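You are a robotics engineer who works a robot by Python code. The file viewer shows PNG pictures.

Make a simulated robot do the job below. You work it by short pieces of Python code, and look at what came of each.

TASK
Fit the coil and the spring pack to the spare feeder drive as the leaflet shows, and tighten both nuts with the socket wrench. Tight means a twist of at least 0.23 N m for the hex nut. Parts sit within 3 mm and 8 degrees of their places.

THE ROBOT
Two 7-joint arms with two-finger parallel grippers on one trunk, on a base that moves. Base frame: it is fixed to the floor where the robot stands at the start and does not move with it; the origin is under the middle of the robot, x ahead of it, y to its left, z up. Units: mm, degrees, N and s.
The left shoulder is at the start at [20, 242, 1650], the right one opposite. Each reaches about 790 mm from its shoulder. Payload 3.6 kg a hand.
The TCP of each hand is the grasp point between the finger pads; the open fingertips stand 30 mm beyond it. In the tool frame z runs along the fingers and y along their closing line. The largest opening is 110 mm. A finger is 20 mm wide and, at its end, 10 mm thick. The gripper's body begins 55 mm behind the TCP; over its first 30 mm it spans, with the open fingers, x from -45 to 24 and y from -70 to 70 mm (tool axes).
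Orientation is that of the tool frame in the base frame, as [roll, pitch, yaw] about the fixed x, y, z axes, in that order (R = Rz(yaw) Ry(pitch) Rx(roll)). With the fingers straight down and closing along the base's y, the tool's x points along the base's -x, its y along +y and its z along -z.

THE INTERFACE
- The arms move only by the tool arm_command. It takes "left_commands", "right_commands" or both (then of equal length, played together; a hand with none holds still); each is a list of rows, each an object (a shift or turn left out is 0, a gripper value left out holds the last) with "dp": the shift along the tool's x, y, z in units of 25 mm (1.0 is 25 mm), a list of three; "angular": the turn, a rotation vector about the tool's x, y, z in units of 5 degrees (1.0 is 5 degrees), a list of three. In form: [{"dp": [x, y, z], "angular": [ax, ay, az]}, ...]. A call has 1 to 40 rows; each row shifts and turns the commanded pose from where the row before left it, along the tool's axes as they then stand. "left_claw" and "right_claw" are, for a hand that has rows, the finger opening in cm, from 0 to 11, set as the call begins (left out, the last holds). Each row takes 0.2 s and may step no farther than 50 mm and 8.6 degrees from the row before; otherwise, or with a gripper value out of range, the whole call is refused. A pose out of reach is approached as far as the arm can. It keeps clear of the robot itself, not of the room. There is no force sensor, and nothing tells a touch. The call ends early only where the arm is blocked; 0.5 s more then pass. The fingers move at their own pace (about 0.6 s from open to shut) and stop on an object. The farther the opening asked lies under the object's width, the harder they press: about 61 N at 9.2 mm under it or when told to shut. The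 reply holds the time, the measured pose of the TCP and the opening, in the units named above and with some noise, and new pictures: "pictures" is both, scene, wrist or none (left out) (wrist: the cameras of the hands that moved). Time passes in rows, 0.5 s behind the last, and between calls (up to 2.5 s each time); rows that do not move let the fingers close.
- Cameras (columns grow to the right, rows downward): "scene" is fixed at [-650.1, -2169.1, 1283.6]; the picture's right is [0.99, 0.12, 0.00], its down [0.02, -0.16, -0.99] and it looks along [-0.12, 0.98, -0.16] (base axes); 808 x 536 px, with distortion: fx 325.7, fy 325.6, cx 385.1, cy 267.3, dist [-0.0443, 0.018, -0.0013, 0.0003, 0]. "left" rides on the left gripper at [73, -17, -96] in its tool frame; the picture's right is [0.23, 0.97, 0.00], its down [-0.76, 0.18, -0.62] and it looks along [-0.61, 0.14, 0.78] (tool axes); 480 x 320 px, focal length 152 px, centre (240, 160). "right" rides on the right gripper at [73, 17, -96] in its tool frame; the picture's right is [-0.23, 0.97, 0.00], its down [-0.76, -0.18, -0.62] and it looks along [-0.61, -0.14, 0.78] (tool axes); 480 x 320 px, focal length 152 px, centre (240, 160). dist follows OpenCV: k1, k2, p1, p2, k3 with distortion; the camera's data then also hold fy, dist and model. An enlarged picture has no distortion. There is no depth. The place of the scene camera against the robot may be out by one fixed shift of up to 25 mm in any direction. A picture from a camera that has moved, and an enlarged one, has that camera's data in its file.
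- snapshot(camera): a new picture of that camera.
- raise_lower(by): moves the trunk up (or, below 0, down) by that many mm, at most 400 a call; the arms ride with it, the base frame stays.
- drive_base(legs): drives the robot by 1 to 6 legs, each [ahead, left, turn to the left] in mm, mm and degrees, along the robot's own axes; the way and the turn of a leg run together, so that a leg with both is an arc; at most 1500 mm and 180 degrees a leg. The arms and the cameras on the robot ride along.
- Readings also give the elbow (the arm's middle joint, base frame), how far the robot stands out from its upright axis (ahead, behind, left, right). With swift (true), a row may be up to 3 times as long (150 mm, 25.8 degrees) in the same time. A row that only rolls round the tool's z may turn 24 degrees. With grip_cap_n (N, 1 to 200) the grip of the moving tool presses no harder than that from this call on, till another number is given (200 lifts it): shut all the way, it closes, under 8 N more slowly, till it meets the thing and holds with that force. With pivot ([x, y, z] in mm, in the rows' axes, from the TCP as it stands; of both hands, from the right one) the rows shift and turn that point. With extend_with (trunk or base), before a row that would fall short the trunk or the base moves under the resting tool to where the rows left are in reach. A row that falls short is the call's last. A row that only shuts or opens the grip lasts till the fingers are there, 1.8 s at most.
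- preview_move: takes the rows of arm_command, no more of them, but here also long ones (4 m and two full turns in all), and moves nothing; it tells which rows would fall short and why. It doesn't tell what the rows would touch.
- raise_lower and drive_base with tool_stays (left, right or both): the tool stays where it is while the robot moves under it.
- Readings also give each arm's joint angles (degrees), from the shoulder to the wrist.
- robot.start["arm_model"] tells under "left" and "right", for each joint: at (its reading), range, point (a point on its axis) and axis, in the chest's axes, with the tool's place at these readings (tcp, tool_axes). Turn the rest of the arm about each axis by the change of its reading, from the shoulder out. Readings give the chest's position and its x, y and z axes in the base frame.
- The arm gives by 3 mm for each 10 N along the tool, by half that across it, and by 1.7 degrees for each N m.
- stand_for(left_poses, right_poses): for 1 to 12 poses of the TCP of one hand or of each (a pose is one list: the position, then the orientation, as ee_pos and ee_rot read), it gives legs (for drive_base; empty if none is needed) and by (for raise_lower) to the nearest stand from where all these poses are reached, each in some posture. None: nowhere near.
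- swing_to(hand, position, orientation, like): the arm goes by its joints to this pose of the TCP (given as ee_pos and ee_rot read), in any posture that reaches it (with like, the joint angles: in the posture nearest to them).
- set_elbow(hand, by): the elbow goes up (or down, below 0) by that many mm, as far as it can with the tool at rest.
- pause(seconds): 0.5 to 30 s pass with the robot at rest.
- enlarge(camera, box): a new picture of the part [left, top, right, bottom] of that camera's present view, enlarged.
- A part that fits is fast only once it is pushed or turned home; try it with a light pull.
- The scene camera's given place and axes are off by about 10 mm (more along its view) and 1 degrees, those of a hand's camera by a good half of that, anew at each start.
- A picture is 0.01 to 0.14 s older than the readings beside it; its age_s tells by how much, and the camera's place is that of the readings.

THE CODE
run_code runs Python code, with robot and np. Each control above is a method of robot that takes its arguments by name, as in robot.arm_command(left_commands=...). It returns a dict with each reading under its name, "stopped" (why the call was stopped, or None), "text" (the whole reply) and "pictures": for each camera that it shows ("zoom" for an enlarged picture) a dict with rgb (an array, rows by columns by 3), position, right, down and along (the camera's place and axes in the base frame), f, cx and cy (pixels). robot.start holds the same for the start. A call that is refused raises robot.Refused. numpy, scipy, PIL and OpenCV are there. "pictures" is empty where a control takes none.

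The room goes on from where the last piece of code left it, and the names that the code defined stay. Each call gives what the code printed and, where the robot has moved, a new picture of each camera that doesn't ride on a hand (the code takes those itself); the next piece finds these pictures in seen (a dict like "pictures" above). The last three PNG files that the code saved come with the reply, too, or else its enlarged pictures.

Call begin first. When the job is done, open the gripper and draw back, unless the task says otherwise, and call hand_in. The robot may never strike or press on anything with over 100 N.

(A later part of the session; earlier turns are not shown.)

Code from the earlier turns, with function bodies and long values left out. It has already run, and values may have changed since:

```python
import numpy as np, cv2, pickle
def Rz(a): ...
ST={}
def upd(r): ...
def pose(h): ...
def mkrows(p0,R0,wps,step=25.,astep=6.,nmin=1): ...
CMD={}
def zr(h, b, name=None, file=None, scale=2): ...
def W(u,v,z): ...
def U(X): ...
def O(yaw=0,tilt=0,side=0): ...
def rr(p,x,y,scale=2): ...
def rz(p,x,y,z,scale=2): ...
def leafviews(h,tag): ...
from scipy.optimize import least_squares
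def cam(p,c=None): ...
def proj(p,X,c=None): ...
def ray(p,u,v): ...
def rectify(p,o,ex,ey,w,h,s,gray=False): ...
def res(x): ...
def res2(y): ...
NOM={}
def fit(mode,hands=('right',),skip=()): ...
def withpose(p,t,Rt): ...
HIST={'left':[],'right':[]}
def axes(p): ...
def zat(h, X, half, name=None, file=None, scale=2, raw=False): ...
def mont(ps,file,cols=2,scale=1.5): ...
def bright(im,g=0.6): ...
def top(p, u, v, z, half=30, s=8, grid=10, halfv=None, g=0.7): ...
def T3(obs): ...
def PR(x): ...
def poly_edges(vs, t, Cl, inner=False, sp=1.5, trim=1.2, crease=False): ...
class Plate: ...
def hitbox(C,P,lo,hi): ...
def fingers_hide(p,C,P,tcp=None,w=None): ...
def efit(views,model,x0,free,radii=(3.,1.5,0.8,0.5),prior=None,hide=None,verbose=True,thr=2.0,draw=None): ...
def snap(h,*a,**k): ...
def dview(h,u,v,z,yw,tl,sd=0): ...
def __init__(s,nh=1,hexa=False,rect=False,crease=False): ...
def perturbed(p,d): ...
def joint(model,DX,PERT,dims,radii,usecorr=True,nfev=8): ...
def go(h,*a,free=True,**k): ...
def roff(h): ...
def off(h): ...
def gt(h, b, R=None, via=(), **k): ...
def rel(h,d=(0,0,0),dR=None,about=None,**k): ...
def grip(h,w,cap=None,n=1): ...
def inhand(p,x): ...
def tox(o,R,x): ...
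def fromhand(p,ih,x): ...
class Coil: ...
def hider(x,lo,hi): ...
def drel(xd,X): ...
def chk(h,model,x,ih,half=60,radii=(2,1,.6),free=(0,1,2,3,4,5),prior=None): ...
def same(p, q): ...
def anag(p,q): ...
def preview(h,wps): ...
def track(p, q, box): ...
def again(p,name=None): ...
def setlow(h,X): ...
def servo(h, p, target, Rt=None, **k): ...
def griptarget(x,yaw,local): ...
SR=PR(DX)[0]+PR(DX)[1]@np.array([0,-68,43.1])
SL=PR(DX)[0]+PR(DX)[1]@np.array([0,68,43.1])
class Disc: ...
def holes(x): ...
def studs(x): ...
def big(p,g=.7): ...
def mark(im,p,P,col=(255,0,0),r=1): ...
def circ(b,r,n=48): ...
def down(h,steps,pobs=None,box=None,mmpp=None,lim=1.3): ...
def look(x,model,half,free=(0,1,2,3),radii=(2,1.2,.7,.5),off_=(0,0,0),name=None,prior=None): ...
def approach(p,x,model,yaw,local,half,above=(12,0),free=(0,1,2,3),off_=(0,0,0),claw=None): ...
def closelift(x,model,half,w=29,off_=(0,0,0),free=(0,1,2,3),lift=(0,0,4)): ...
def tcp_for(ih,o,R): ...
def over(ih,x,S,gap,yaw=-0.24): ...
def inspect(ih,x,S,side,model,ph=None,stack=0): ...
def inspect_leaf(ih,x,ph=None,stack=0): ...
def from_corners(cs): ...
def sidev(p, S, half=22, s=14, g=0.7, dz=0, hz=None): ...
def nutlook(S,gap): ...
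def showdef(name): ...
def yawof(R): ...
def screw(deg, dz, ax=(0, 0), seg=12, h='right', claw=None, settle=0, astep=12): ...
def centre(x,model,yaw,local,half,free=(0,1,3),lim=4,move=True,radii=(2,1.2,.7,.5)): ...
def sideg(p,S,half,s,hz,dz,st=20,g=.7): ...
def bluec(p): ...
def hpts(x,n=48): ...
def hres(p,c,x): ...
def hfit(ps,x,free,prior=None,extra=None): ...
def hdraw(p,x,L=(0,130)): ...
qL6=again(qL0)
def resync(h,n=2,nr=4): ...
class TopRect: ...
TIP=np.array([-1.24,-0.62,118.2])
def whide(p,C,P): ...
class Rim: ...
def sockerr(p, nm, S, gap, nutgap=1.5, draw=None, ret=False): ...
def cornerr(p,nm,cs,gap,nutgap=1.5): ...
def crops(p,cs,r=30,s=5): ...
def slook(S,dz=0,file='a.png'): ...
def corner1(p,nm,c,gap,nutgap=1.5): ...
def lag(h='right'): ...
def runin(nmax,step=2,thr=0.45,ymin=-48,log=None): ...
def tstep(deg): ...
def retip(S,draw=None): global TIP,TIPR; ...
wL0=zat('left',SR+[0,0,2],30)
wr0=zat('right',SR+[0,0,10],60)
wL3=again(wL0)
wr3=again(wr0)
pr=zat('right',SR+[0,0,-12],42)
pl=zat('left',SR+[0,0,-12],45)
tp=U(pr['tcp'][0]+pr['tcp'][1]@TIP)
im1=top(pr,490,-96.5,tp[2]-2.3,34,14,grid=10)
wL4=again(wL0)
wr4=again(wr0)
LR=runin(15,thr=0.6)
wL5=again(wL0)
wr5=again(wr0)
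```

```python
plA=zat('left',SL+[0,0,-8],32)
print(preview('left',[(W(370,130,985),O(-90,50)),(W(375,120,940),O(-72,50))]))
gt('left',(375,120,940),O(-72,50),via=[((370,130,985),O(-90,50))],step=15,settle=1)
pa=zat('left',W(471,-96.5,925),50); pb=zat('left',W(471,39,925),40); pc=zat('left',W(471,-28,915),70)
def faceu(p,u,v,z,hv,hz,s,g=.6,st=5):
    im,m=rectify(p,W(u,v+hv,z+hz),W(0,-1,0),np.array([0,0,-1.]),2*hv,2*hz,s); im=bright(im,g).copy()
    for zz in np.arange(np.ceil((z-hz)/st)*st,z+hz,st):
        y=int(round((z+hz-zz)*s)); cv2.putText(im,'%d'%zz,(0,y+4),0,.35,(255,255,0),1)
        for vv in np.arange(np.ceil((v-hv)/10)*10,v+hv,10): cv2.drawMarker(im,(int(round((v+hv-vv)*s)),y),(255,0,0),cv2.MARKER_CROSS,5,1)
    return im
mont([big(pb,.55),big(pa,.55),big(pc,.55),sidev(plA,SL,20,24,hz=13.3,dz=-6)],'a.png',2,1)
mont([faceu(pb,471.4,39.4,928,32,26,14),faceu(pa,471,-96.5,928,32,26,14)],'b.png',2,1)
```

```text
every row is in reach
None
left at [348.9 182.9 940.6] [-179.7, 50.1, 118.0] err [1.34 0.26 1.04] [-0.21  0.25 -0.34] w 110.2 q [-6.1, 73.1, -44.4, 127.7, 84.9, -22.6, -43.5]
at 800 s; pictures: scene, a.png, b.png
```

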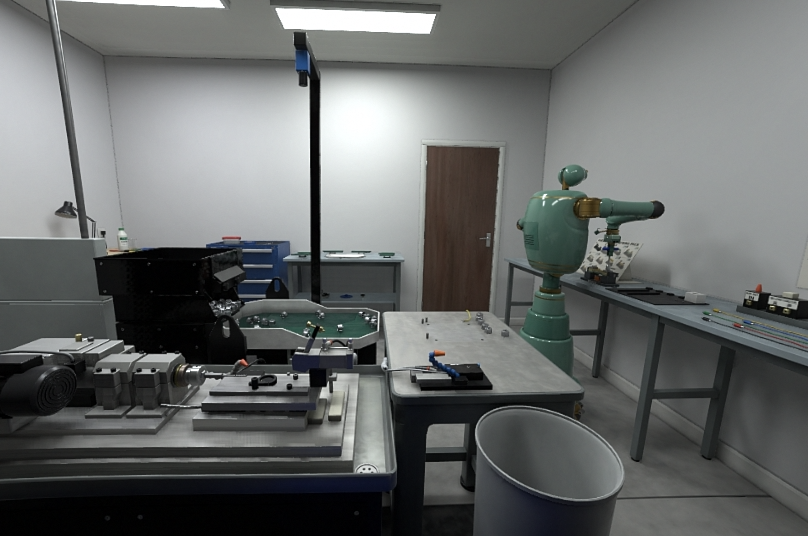

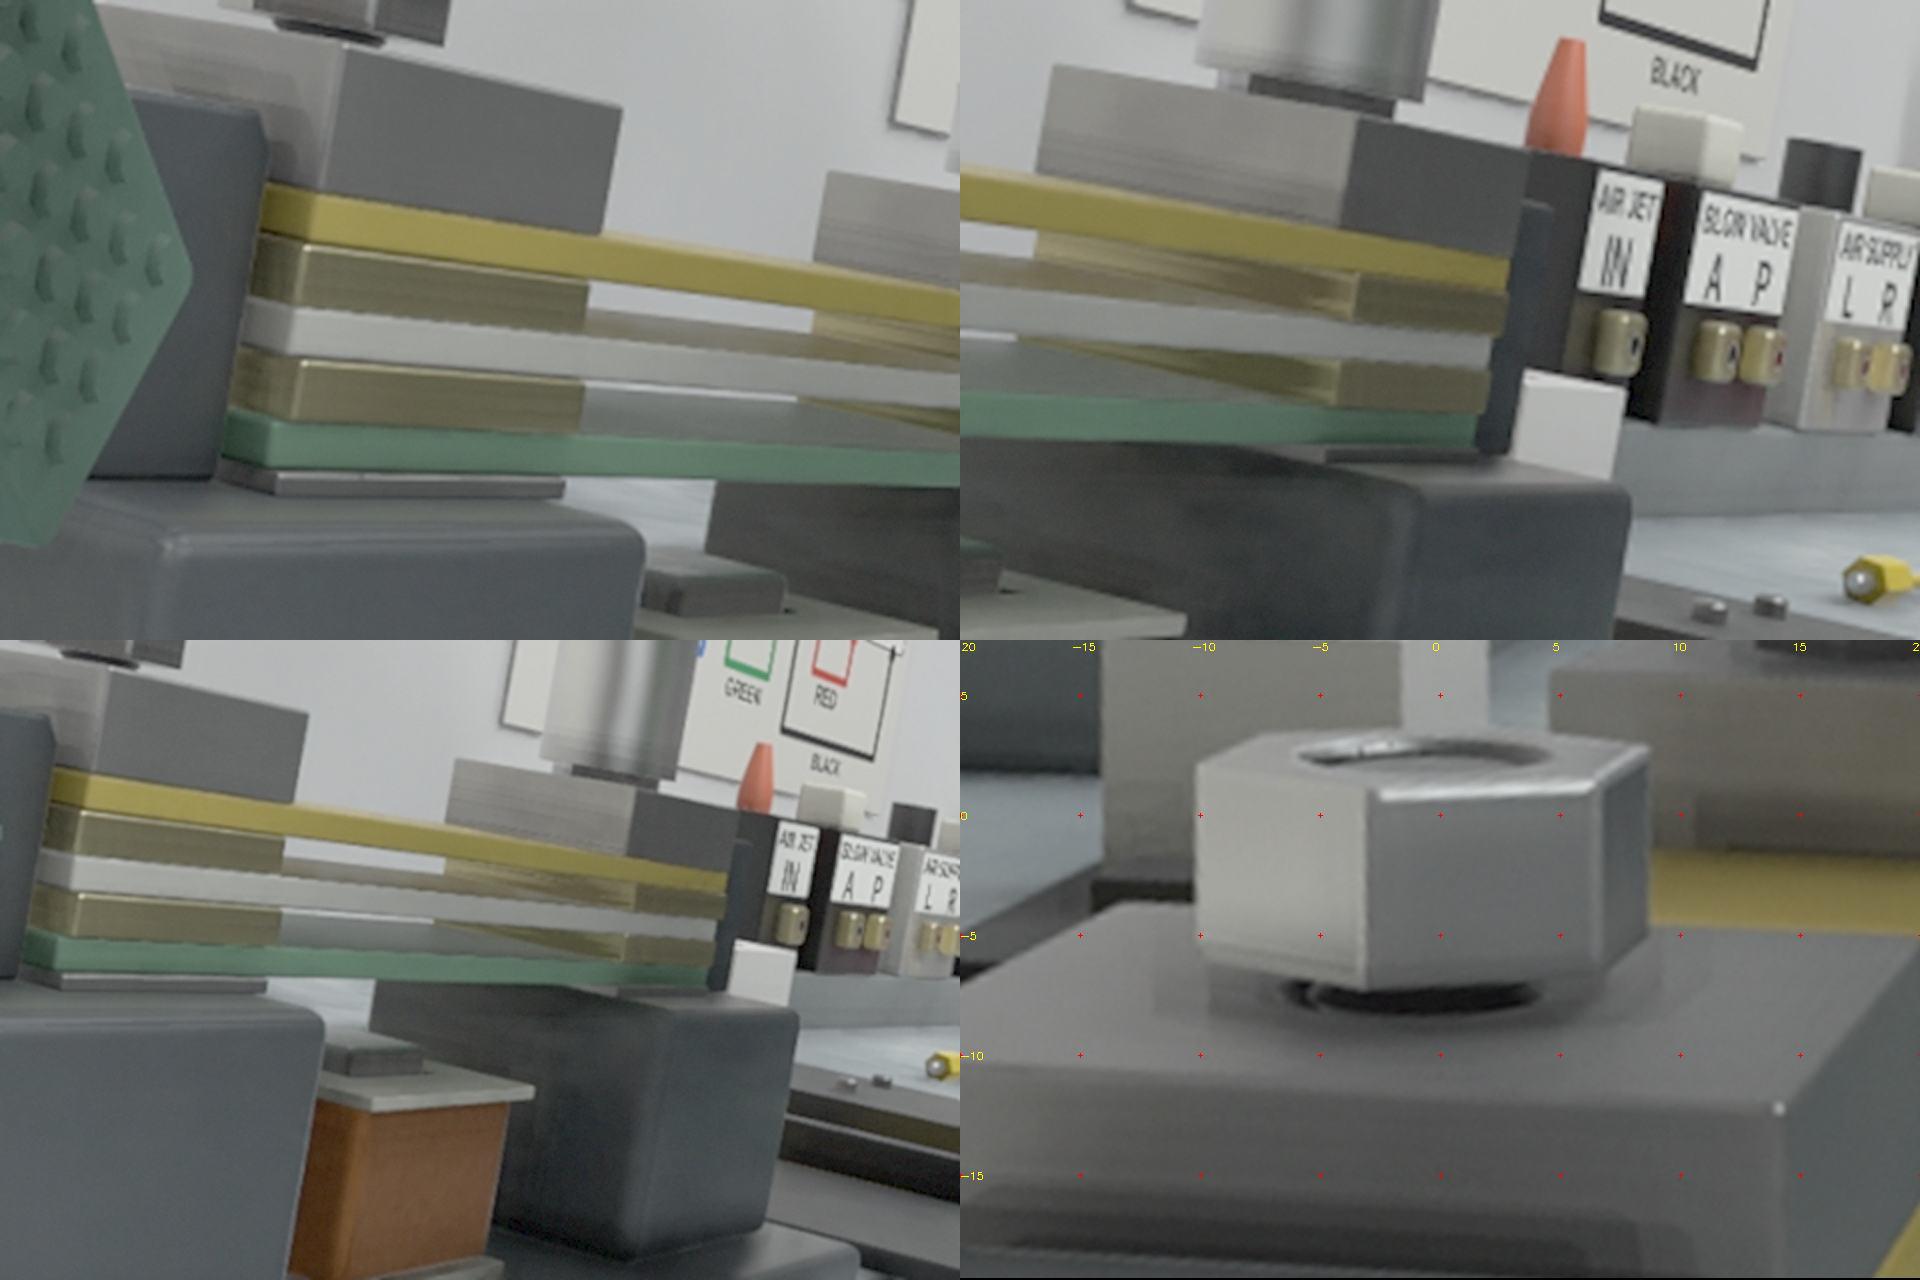

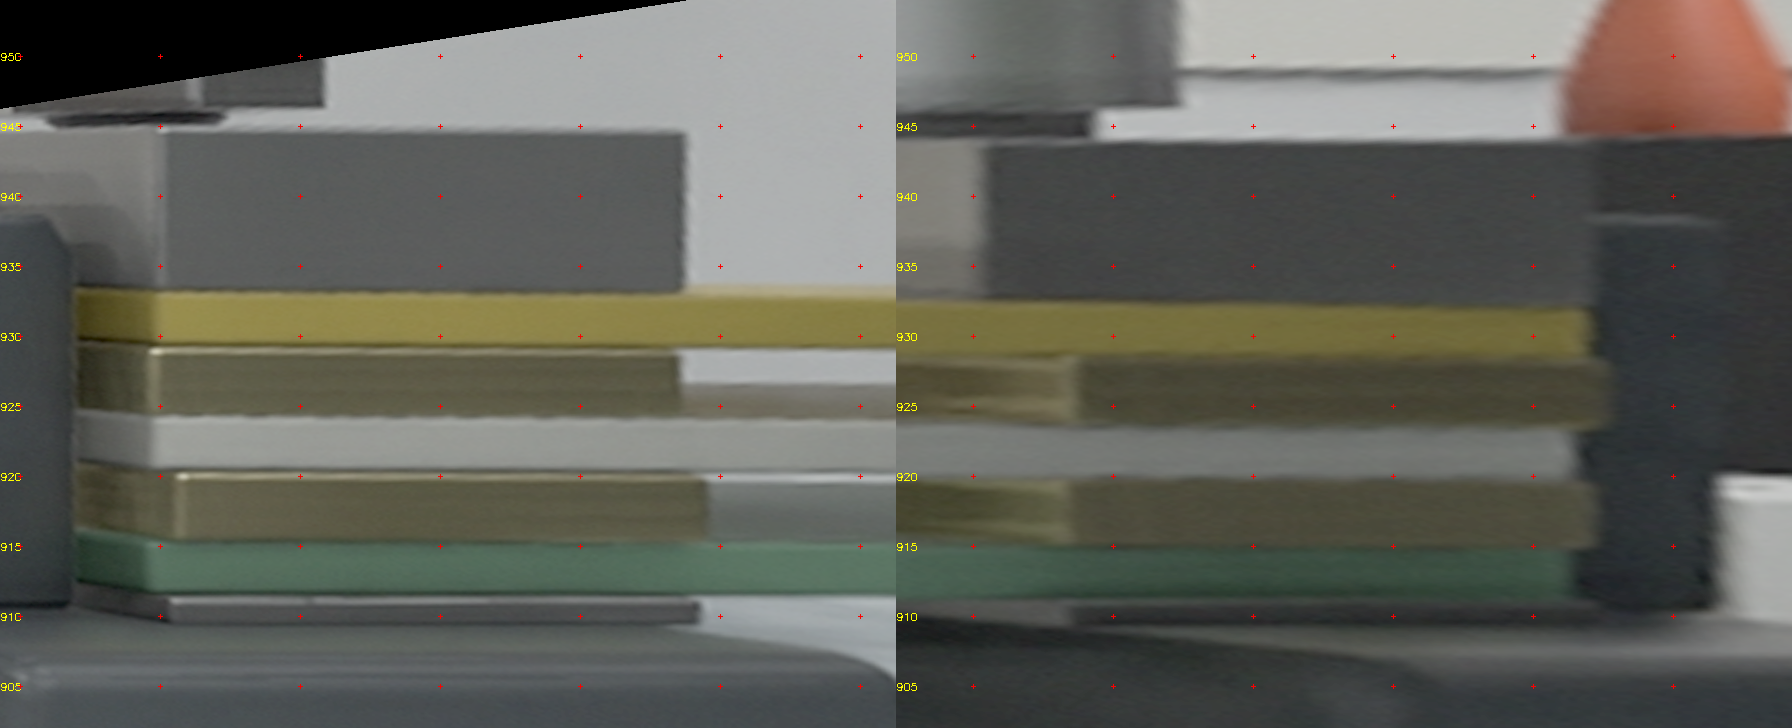

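```python
def rawstep(deg,n=1):
    p,R=CMD['right']; R2=Rz(-deg)@R; rows=mkrows(p,R,[(p,R2)],25,deg/n+1e-3)
    r=upd(robot.arm_command(right_commands=rows,pictures='wrist')); CMD['right']=(p,R2); return r
def rotdiff(a,b):
    # rotation about the tool axis (deg, + = hand turned clockwise) between two full right pictures
    ga,gb=[cv2.GaussianBlur(cv2.cvtColor(x['rgb'],cv2.COLOR_RGB2GRAY),(0,0),0.8) for x in (a,b)]
    m=np.zeros_like(ga); m[8:140,8:-8]=255; m[:,190:275]=0
    P=cv2.goodFeaturesToTrack(ga,120,0.01,6,mask=m); Q,st,er=cv2.calcOpticalFlowPyrLK(ga,gb,P,None,winSize=(15,15),maxLevel=2,criteria=(3,50,0.001))
    P=P[st[:,0]==1,0]; Q=Q[st[:,0]==1,0]; t0,A0=NOM['right']
    def ang(X):
        d=np.c_[(X[:,0]+.5-240)/152.3,(X[:,1]+.5-160)/152.3,np.ones(len(X))]@A0.T; Y=t0+d*((212-t0[2])/d[:,2])[:,None]; return Y[:,:2]
    A,Bq=ang(P),ang(Q); M=np.zeros((2*len(A),3)); M[0::2,0]=1; M[1::2,1]=1; M[0::2,2]=-A[:,1]; M[1::2,2]=A[:,0]; y=(Bq-A).ravel()
    s=least_squares(lambda x:M@x-y,np.zeros(3),loss='cauchy',f_scale=.15); return -np.degrees(s.x[2]),len(A)
sA=zat('left',W(471,-96.5,928),50)
for deg in (8,8):
    pre=robot.snapshot(camera='right')['pictures']['right']
    r=rawstep(deg); a=r['pictures']['right']; l0=lag(); t0_=r['time_s']
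    b=robot.snapshot(camera='right'); tb=b.get('time_s'); b=b['pictures']['right']
    upd(robot.pause(seconds=2)); c=robot.snapshot(camera='right')['pictures']['right']
    print('lag',round(l0,2),'after pause',round(lag(),2),'age',a.get('age_s'),t0_,tb,'a->b',rotdiff(a,b),'b->c',rotdiff(b,c))
```

```text
lag 2.2 after pause 1.1 age 0.043 800.7 None a->b (np.float64(-0.009324001335349252), 102) b->c (np.float64(1.2345429809329638), 99)
lag 0.9 after pause 0.1 age 0.02 803.4 None a->b (np.float64(0.006168753072315819), 96) b->c (np.float64(0.7044816152167594), 92)
at 805 s; pictures: scene, 1404_zoom.png
```

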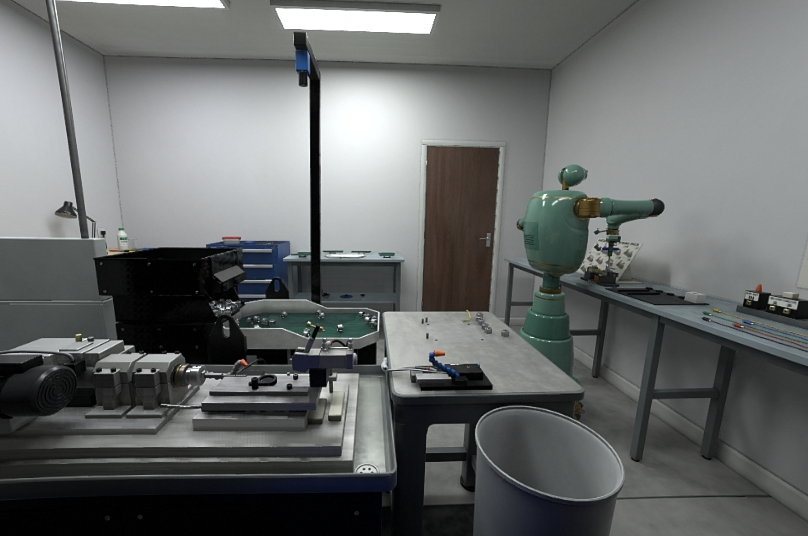

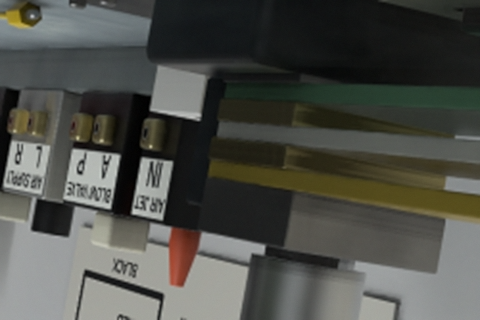

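```python
print(ST['right_grip_width'],ST['right_ee_rot'],U(pose('right')[0]),yawof(CMD['right'][1]),ST['right_joint angles'])
sB=again(sA); wr6=again(wr0); sC=zat('left',SR+[0,0,-8],30)
mont([faceu(p,471,-96.5,930,50,22,9.6) for p in (sA,sB)]+[big(wr5,.6),big(wr6,.6)],'a.png',2,1)
mont([sidev(p,SR,20,24,hz=13.3,dz=-6) for p in (sA,sB)],'b.png',2,1)
```

```text
21.4 [-179.8, 0.1, 158.8] [ 489.46  -97.78 1064.8 ] -31.29999999999991 [95.5, 15.3, -104.7, 109.7, 114.4, -90.9, 152.4]
at 805 s; pictures: a.png, b.png
```

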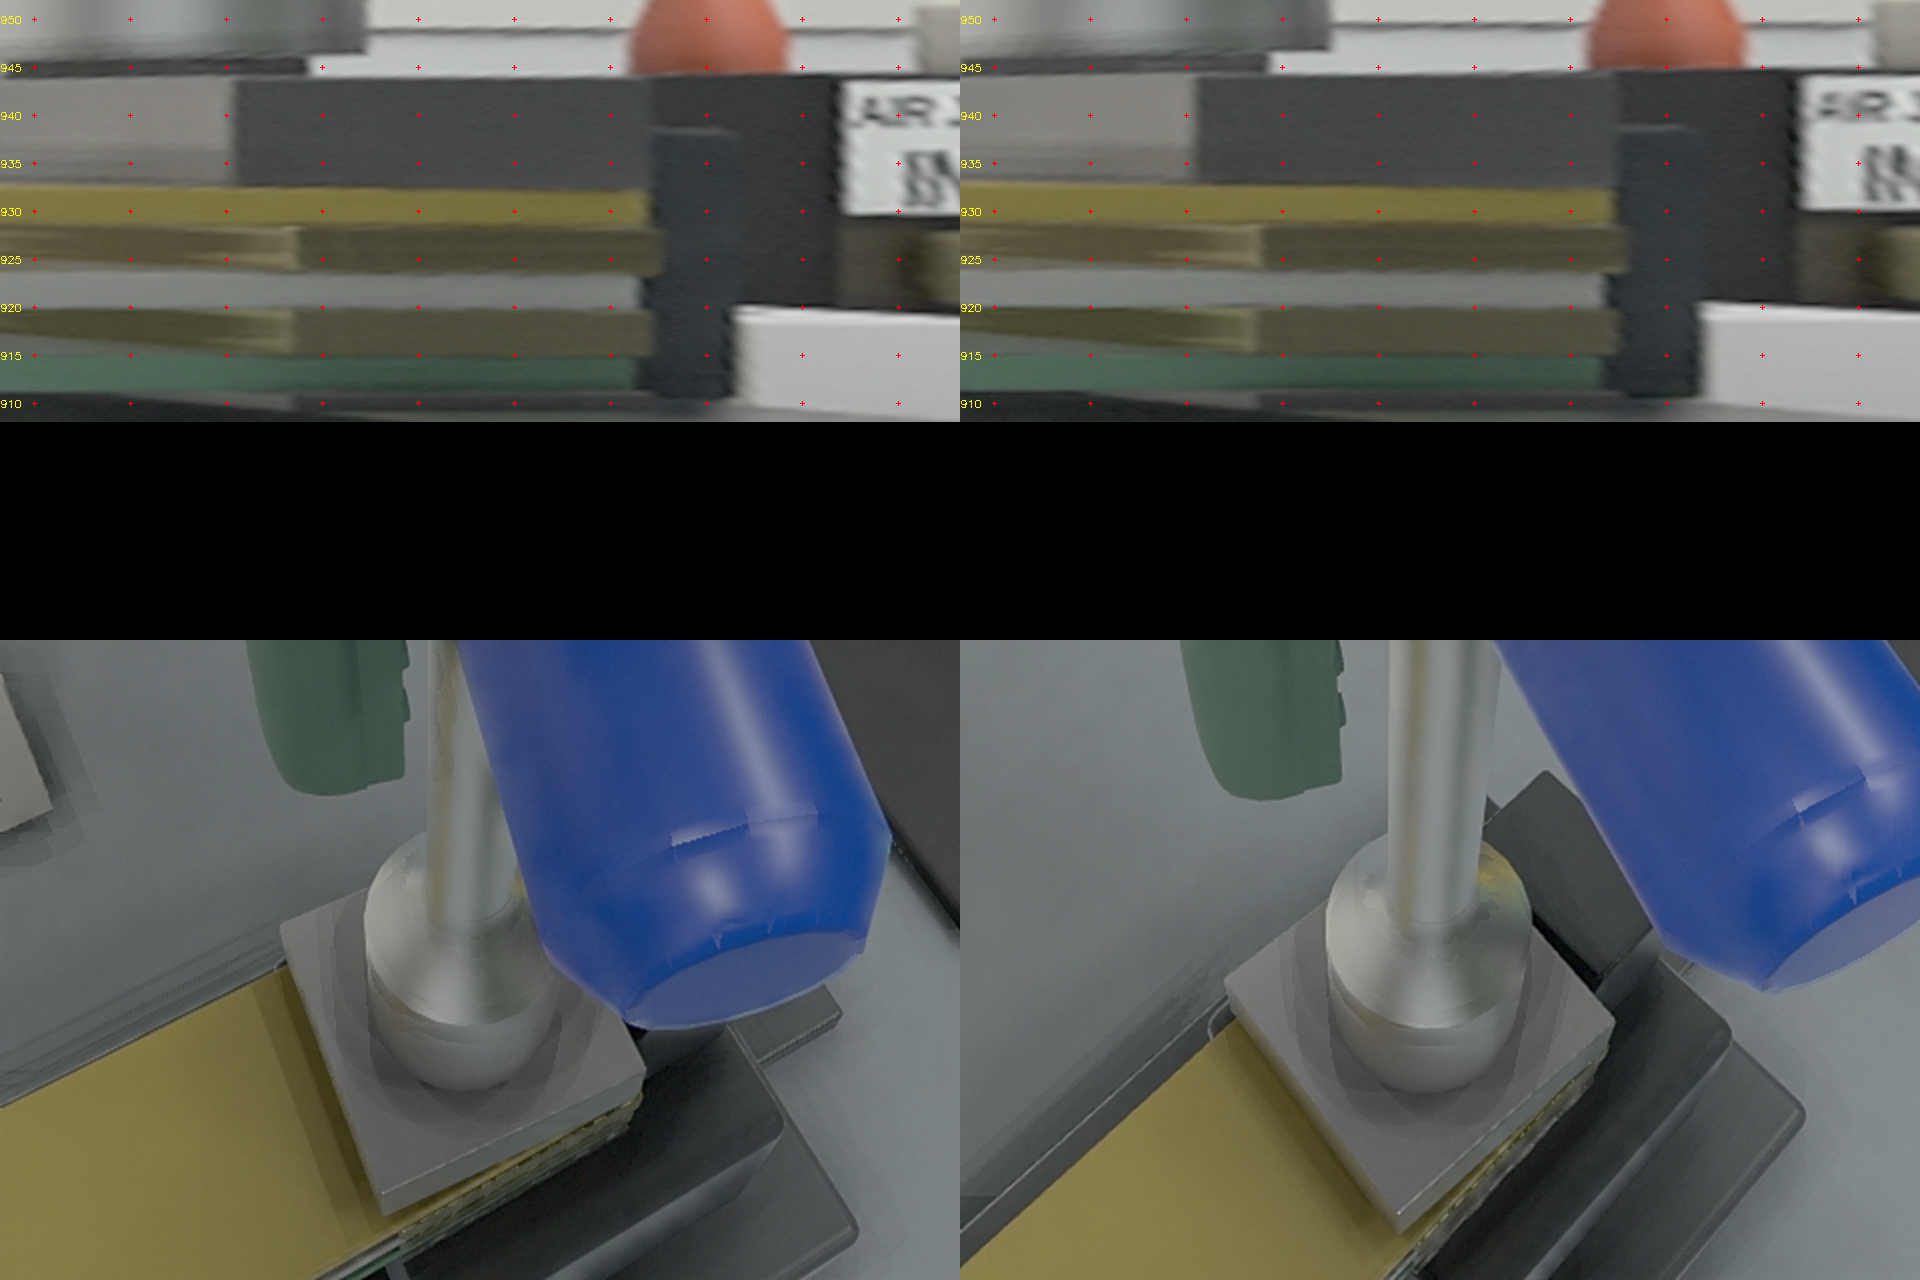

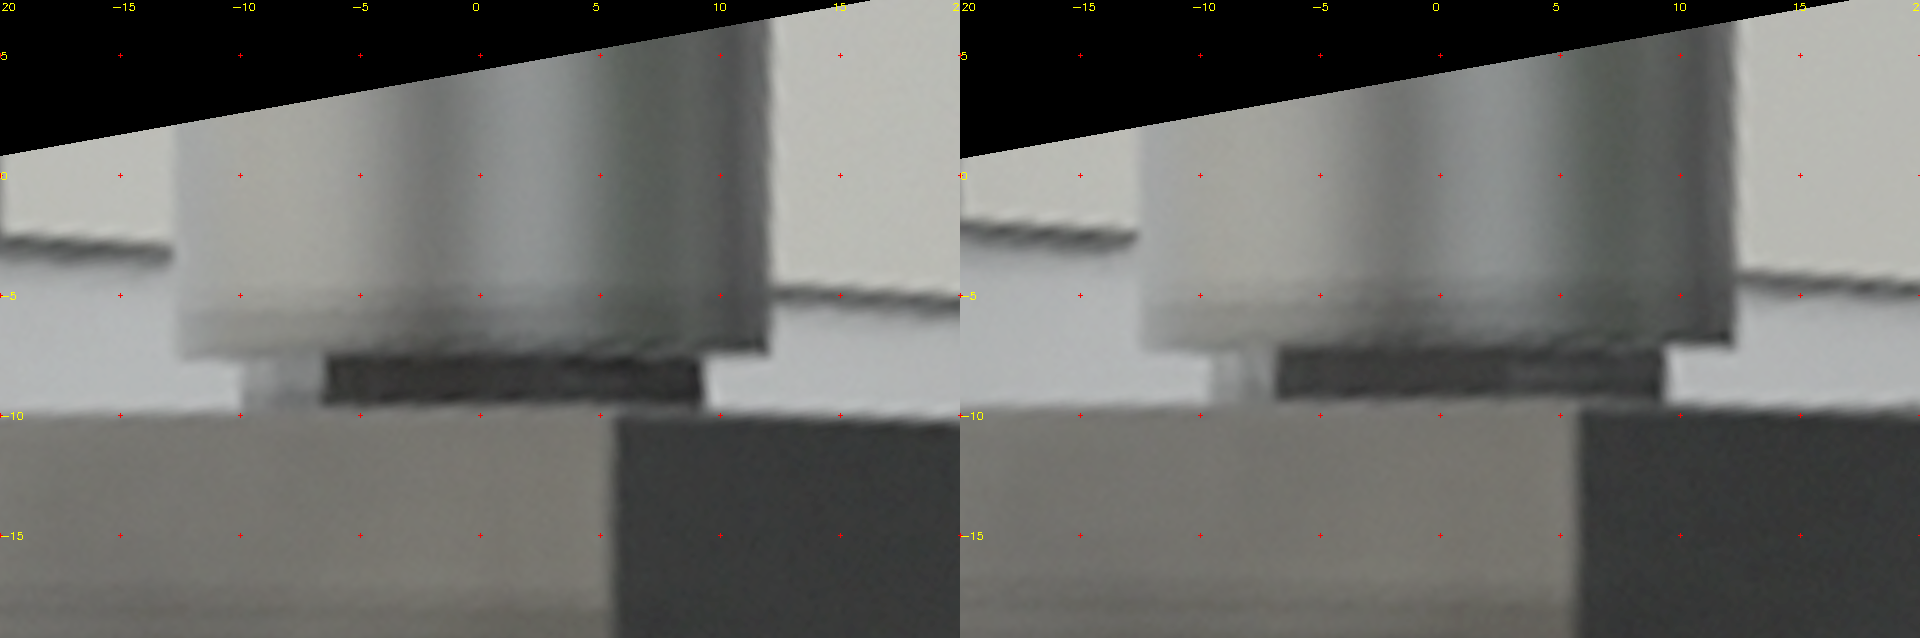

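```python
for k in range(8):
    w=ST['right_grip_width']
    s=3 if w>18.6 else 1.5
    l=tstep(-s); print('yaw %.1f lag %.1f w %.1f'%(yawof(CMD['right'][1]),l,ST['right_grip_width']))
    if ST['right_grip_width']<17.45: break
wr7=again(wr0); sD=again(sA)
mont([big(wr7,.6),anag(wr5,wr7),sidev(sB,SR,20,24,hz=13.3,dz=-6),sidev(sD,SR,20,24,hz=13.3,dz=-6)],'a.png',2,1)
```

```text
yaw -28.3 lag -1.3 w 20.9
yaw -25.3 lag -0.7 w 19.6
yaw -22.3 lag -0.5 w 18.5
yaw -20.8 lag -0.4 w 18.1
yaw -19.3 lag -0.7 w 17.7
yaw -17.8 lag -0.4 w 17.6
yaw -16.3 lag -0.1 w 17.6
yaw -14.8 lag -0.2 w 17.6
at 810 s; pictures: scene, a.png
```

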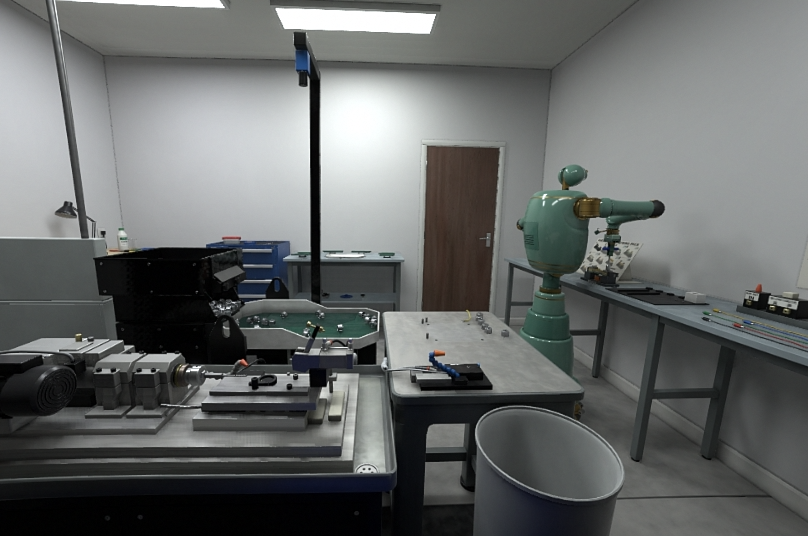

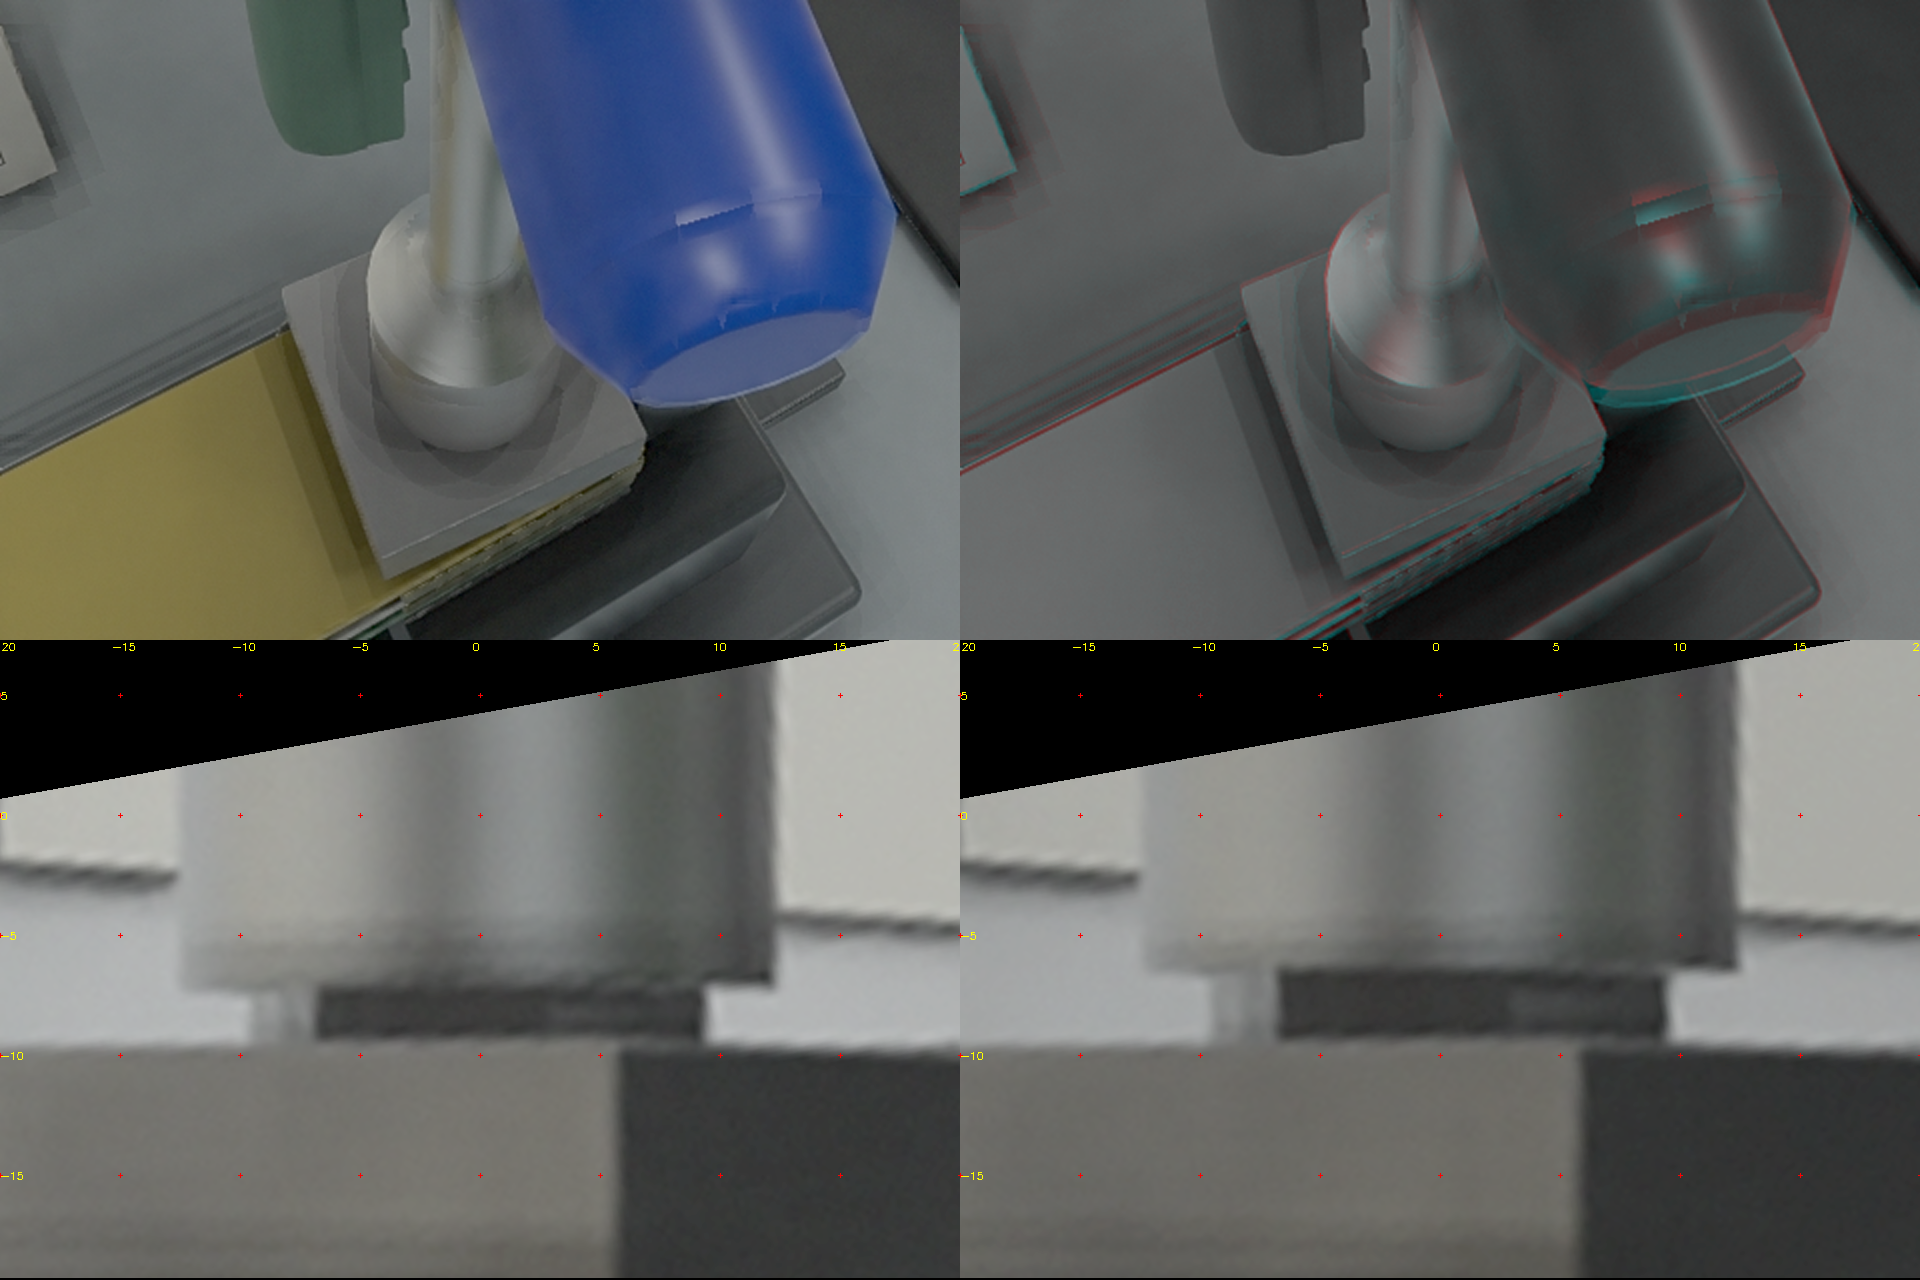

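```python
for k in range(6):
    l=tstep(1.5); print('yaw %.1f lag %.1f w %.1f'%(yawof(CMD['right'][1]),l,ST['right_grip_width']))
    if l>0.8 or ST['right_grip_width']>18.0: break
sE=again(sA); wr8=again(wr0)
yw=yawof(CMD['right'][1]); n=int(round((-16.8-yw)/1.5))
for k in range(n):
    l=tstep(-(-16.8-yw)/n); print('yaw %.1f lag %.1f w %.1f'%(yawof(CMD['right'][1]),l,ST['right_grip_width']))
sF=again(sA)
mont([sidev(p,SR,12,26,hz=6,dz=-8) for p in (sD,sE,sF)],'a.png',3,1); mont([anag(wr7,wr8)],'b.png',1,1)
```

```text
yaw -16.3 lag 0.1 w 17.6
yaw -17.8 lag 0.1 w 17.6
yaw -19.3 lag 0.5 w 17.6
yaw -20.8 lag 1.0 w 17.6
yaw -19.5 lag -0.1 w 17.6
yaw -18.1 lag -0.5 w 17.6
yaw -16.8 lag -0.3 w 17.6
at 813 s; pictures: scene, a.png, b.png
```

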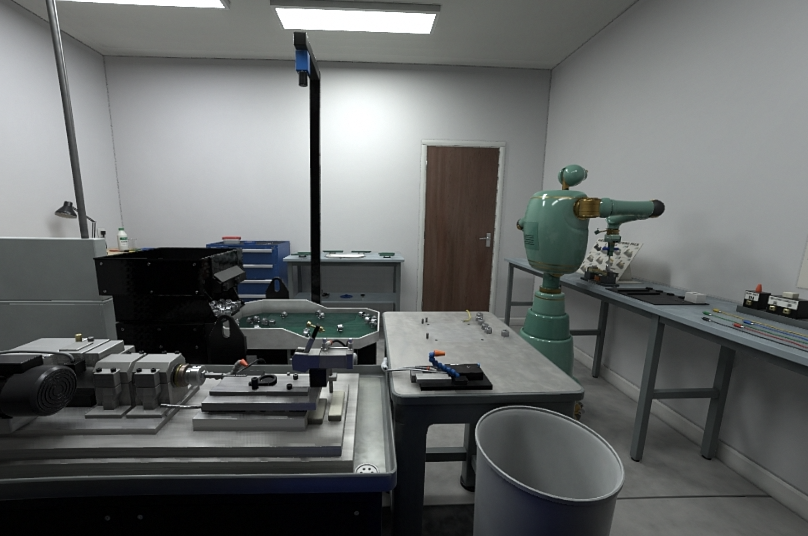

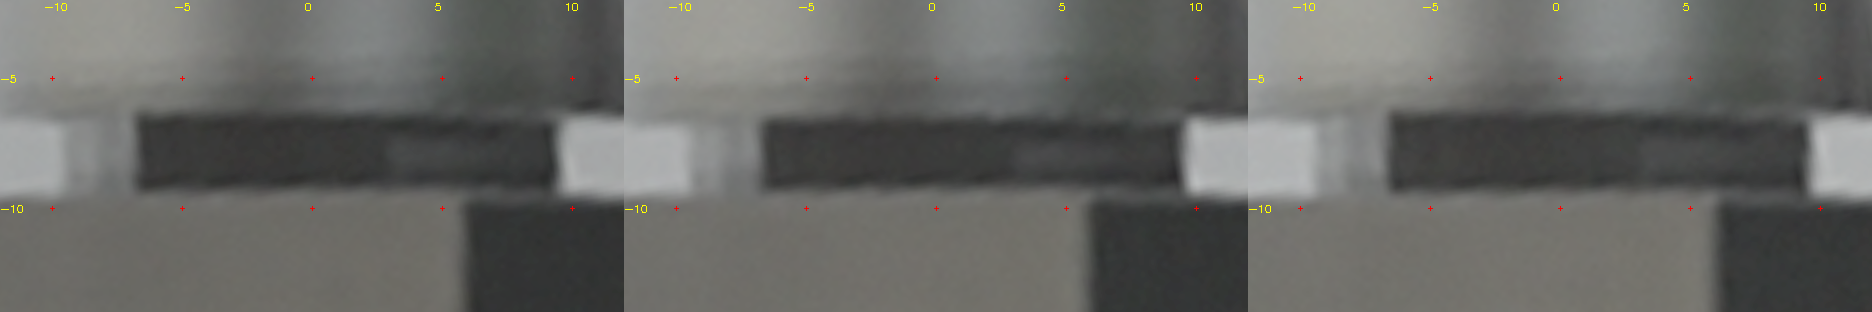

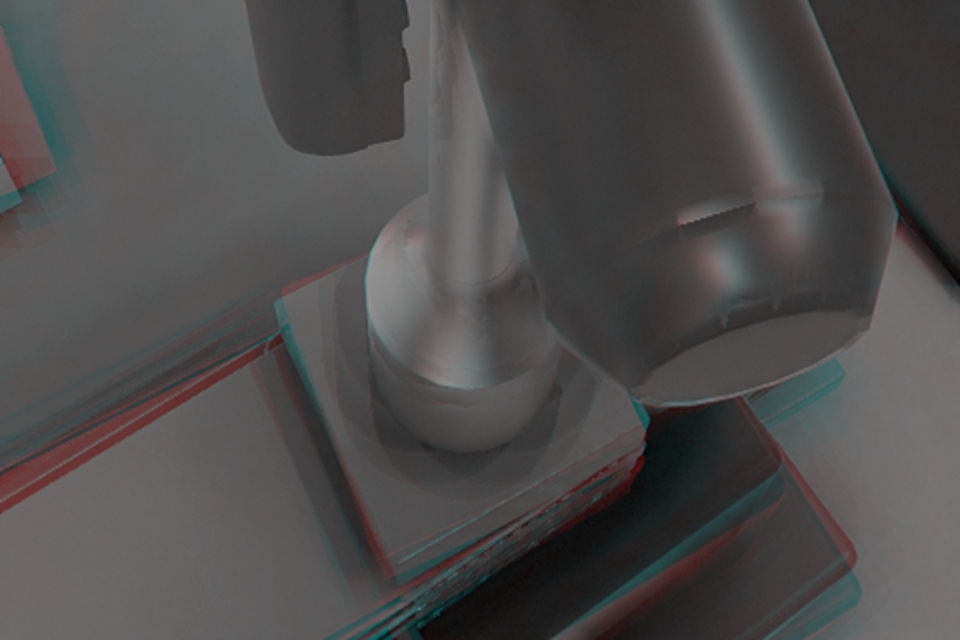

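```python
rel('right',(0,0,10),step=2,settle=1,quiet=True,free=False)
grip('right',0,n=2)
wr9=again(wr0); sG=zat('left',SR+[0,0,-4],36)
rel('right',(0,0,20),step=5,quiet=True); HIST['right']=HIST['right'][-1:]
print(preview('left',[(W(375,120,975),O(-72,50)),(W(412,145,975),O(-55,50))]))
gt('left',(412,145,975),O(-55,50),via=[((375,120,975),O(-72,50))],step=15,settle=1)
gt('right',(490.5,39.5,1095),O(60),astep=8,step=15)
HIST['right']=HIST['right'][-1:]
gt('right',(490.5,39.5,1086),O(239.5),via=[((490.5,39.5,1095),O(150))],astep=8,settle=1)
d=[]; retip(SL,d)
pl=zat('left',SL+[0,0,6],32); pr=zat('right',SL+[0,0,-4],38)
mont([big(pr,.6),sidev(pl,SL,24,20,hz=16,dz=4),d[0],sidev(sG,SR,24,20,hz=16,dz=-3)],'a.png',2,1)
```

```text
right w 17.6 pos [ 489.91  -98.67 1076.3 ] t 815.3
every row is in reach
None
left at [380.1 215.4 975.5] [-180.0, 49.9, 134.7] err [0.44 1.67 0.87] [ 0.03  0.21 -0.42] w 110.2 q [-21.1, 75.9, -25.4, 133.9, 50.3, -20.0, 1.7]
right at [ 476.9  123.7 1094.5] [179.9, -0.3, -109.9] err [ 3.68 -1.17  1.74] [-0.25  0.2   0.1 ] w 17.6 q [86.7, -8.2, -90.2, 84.5, 119.3, -109.8, 67.9]
right at [ 475.5  126.2 1087.2] [179.9, 0.1, 69.2] err [2.99 0.95 2.94] [-0.21  0.01 -0.27] w 17.6 q [68.5, -10.6, -73.1, 84.6, 114.3, -137.1, -100.2]
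rim [  0.13   0.75 118.19] score 46
at 826 s; pictures: scene, a.png
```

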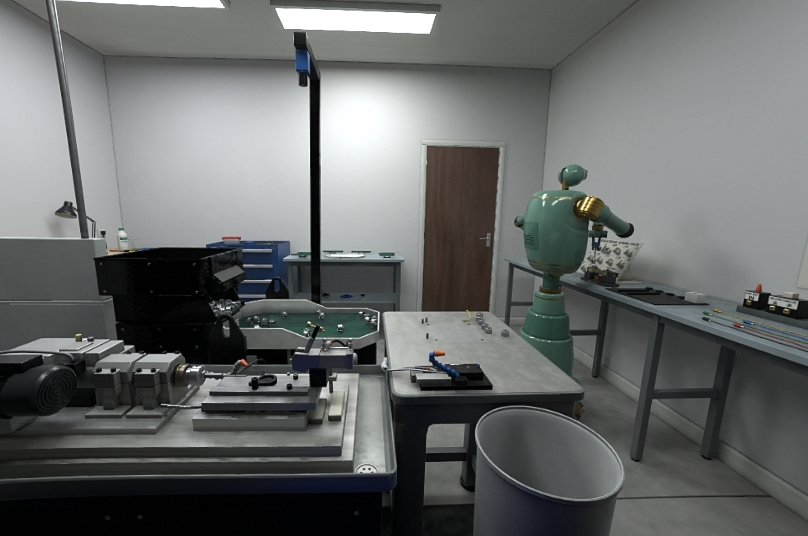

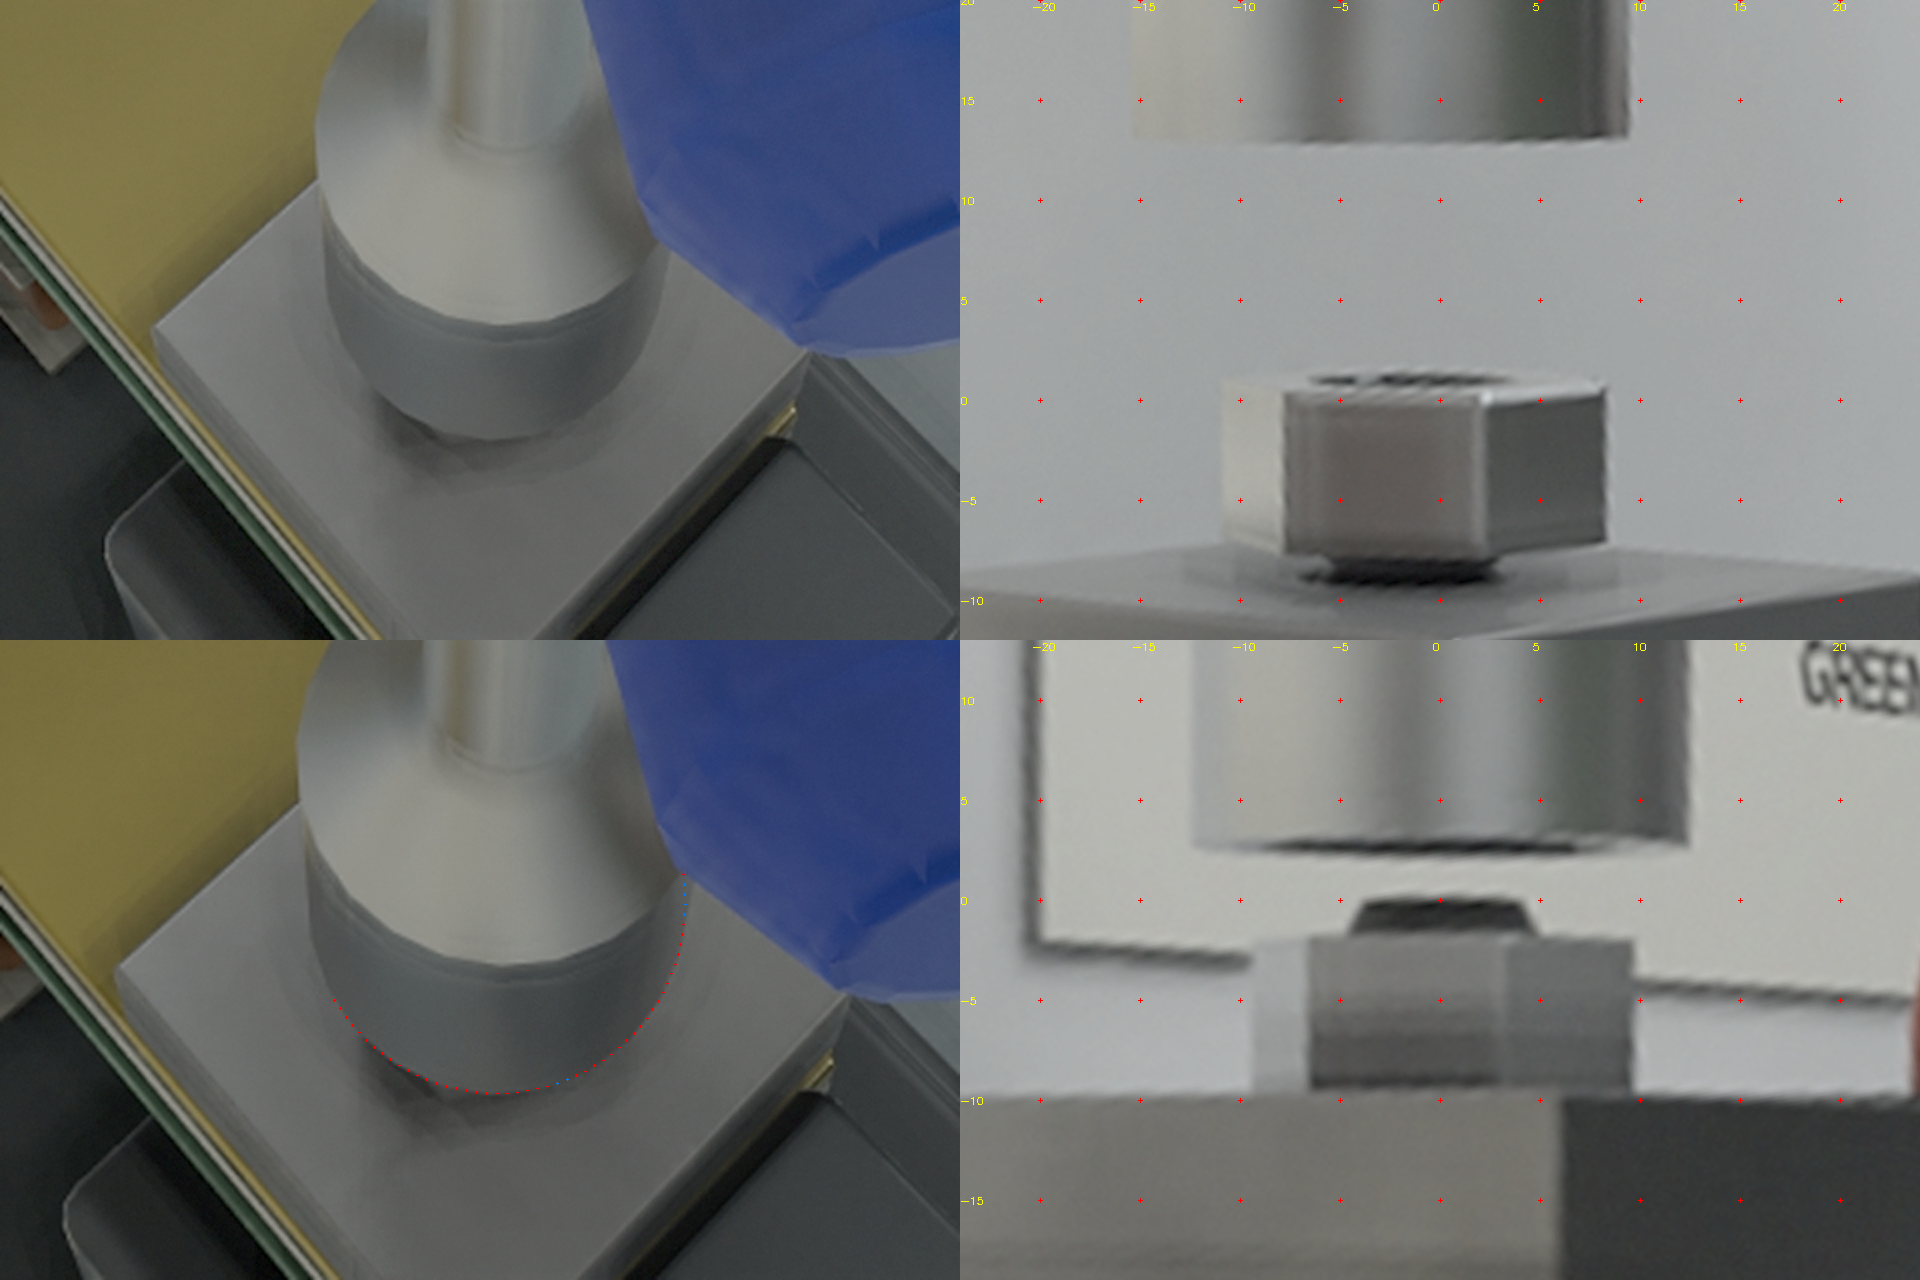

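```python
C_=U(cam(pl)[0]); dd=(U(SL)-C_)[:2]; dd/=np.linalg.norm(dd); exL=np.array([dd[1],-dd[0]]); eyL=dd; print(C_,exL)
e=cornerr(pr,'L',[(155,329),(810,351)],12.3,nutgap=1.8); print(e@exL)
e2=exL*(-1.65)+eyL*(e@eyL); print(e2)
rel('right',(-e2[0],-e2[1],-11.2),step=3,settle=1,quiet=True,free=False)
pl,pr=slook(SL)
```

```text
[324.87 240.69 973.73] [-0.77 -0.64]
diag 52.50 dir 44.6 clamp [491.13  39.21 946.26] tip-nut [0.68 1.19]
-1.2828395568434645
[0.96 1.43]
at 827 s; pictures: scene, a.png
```

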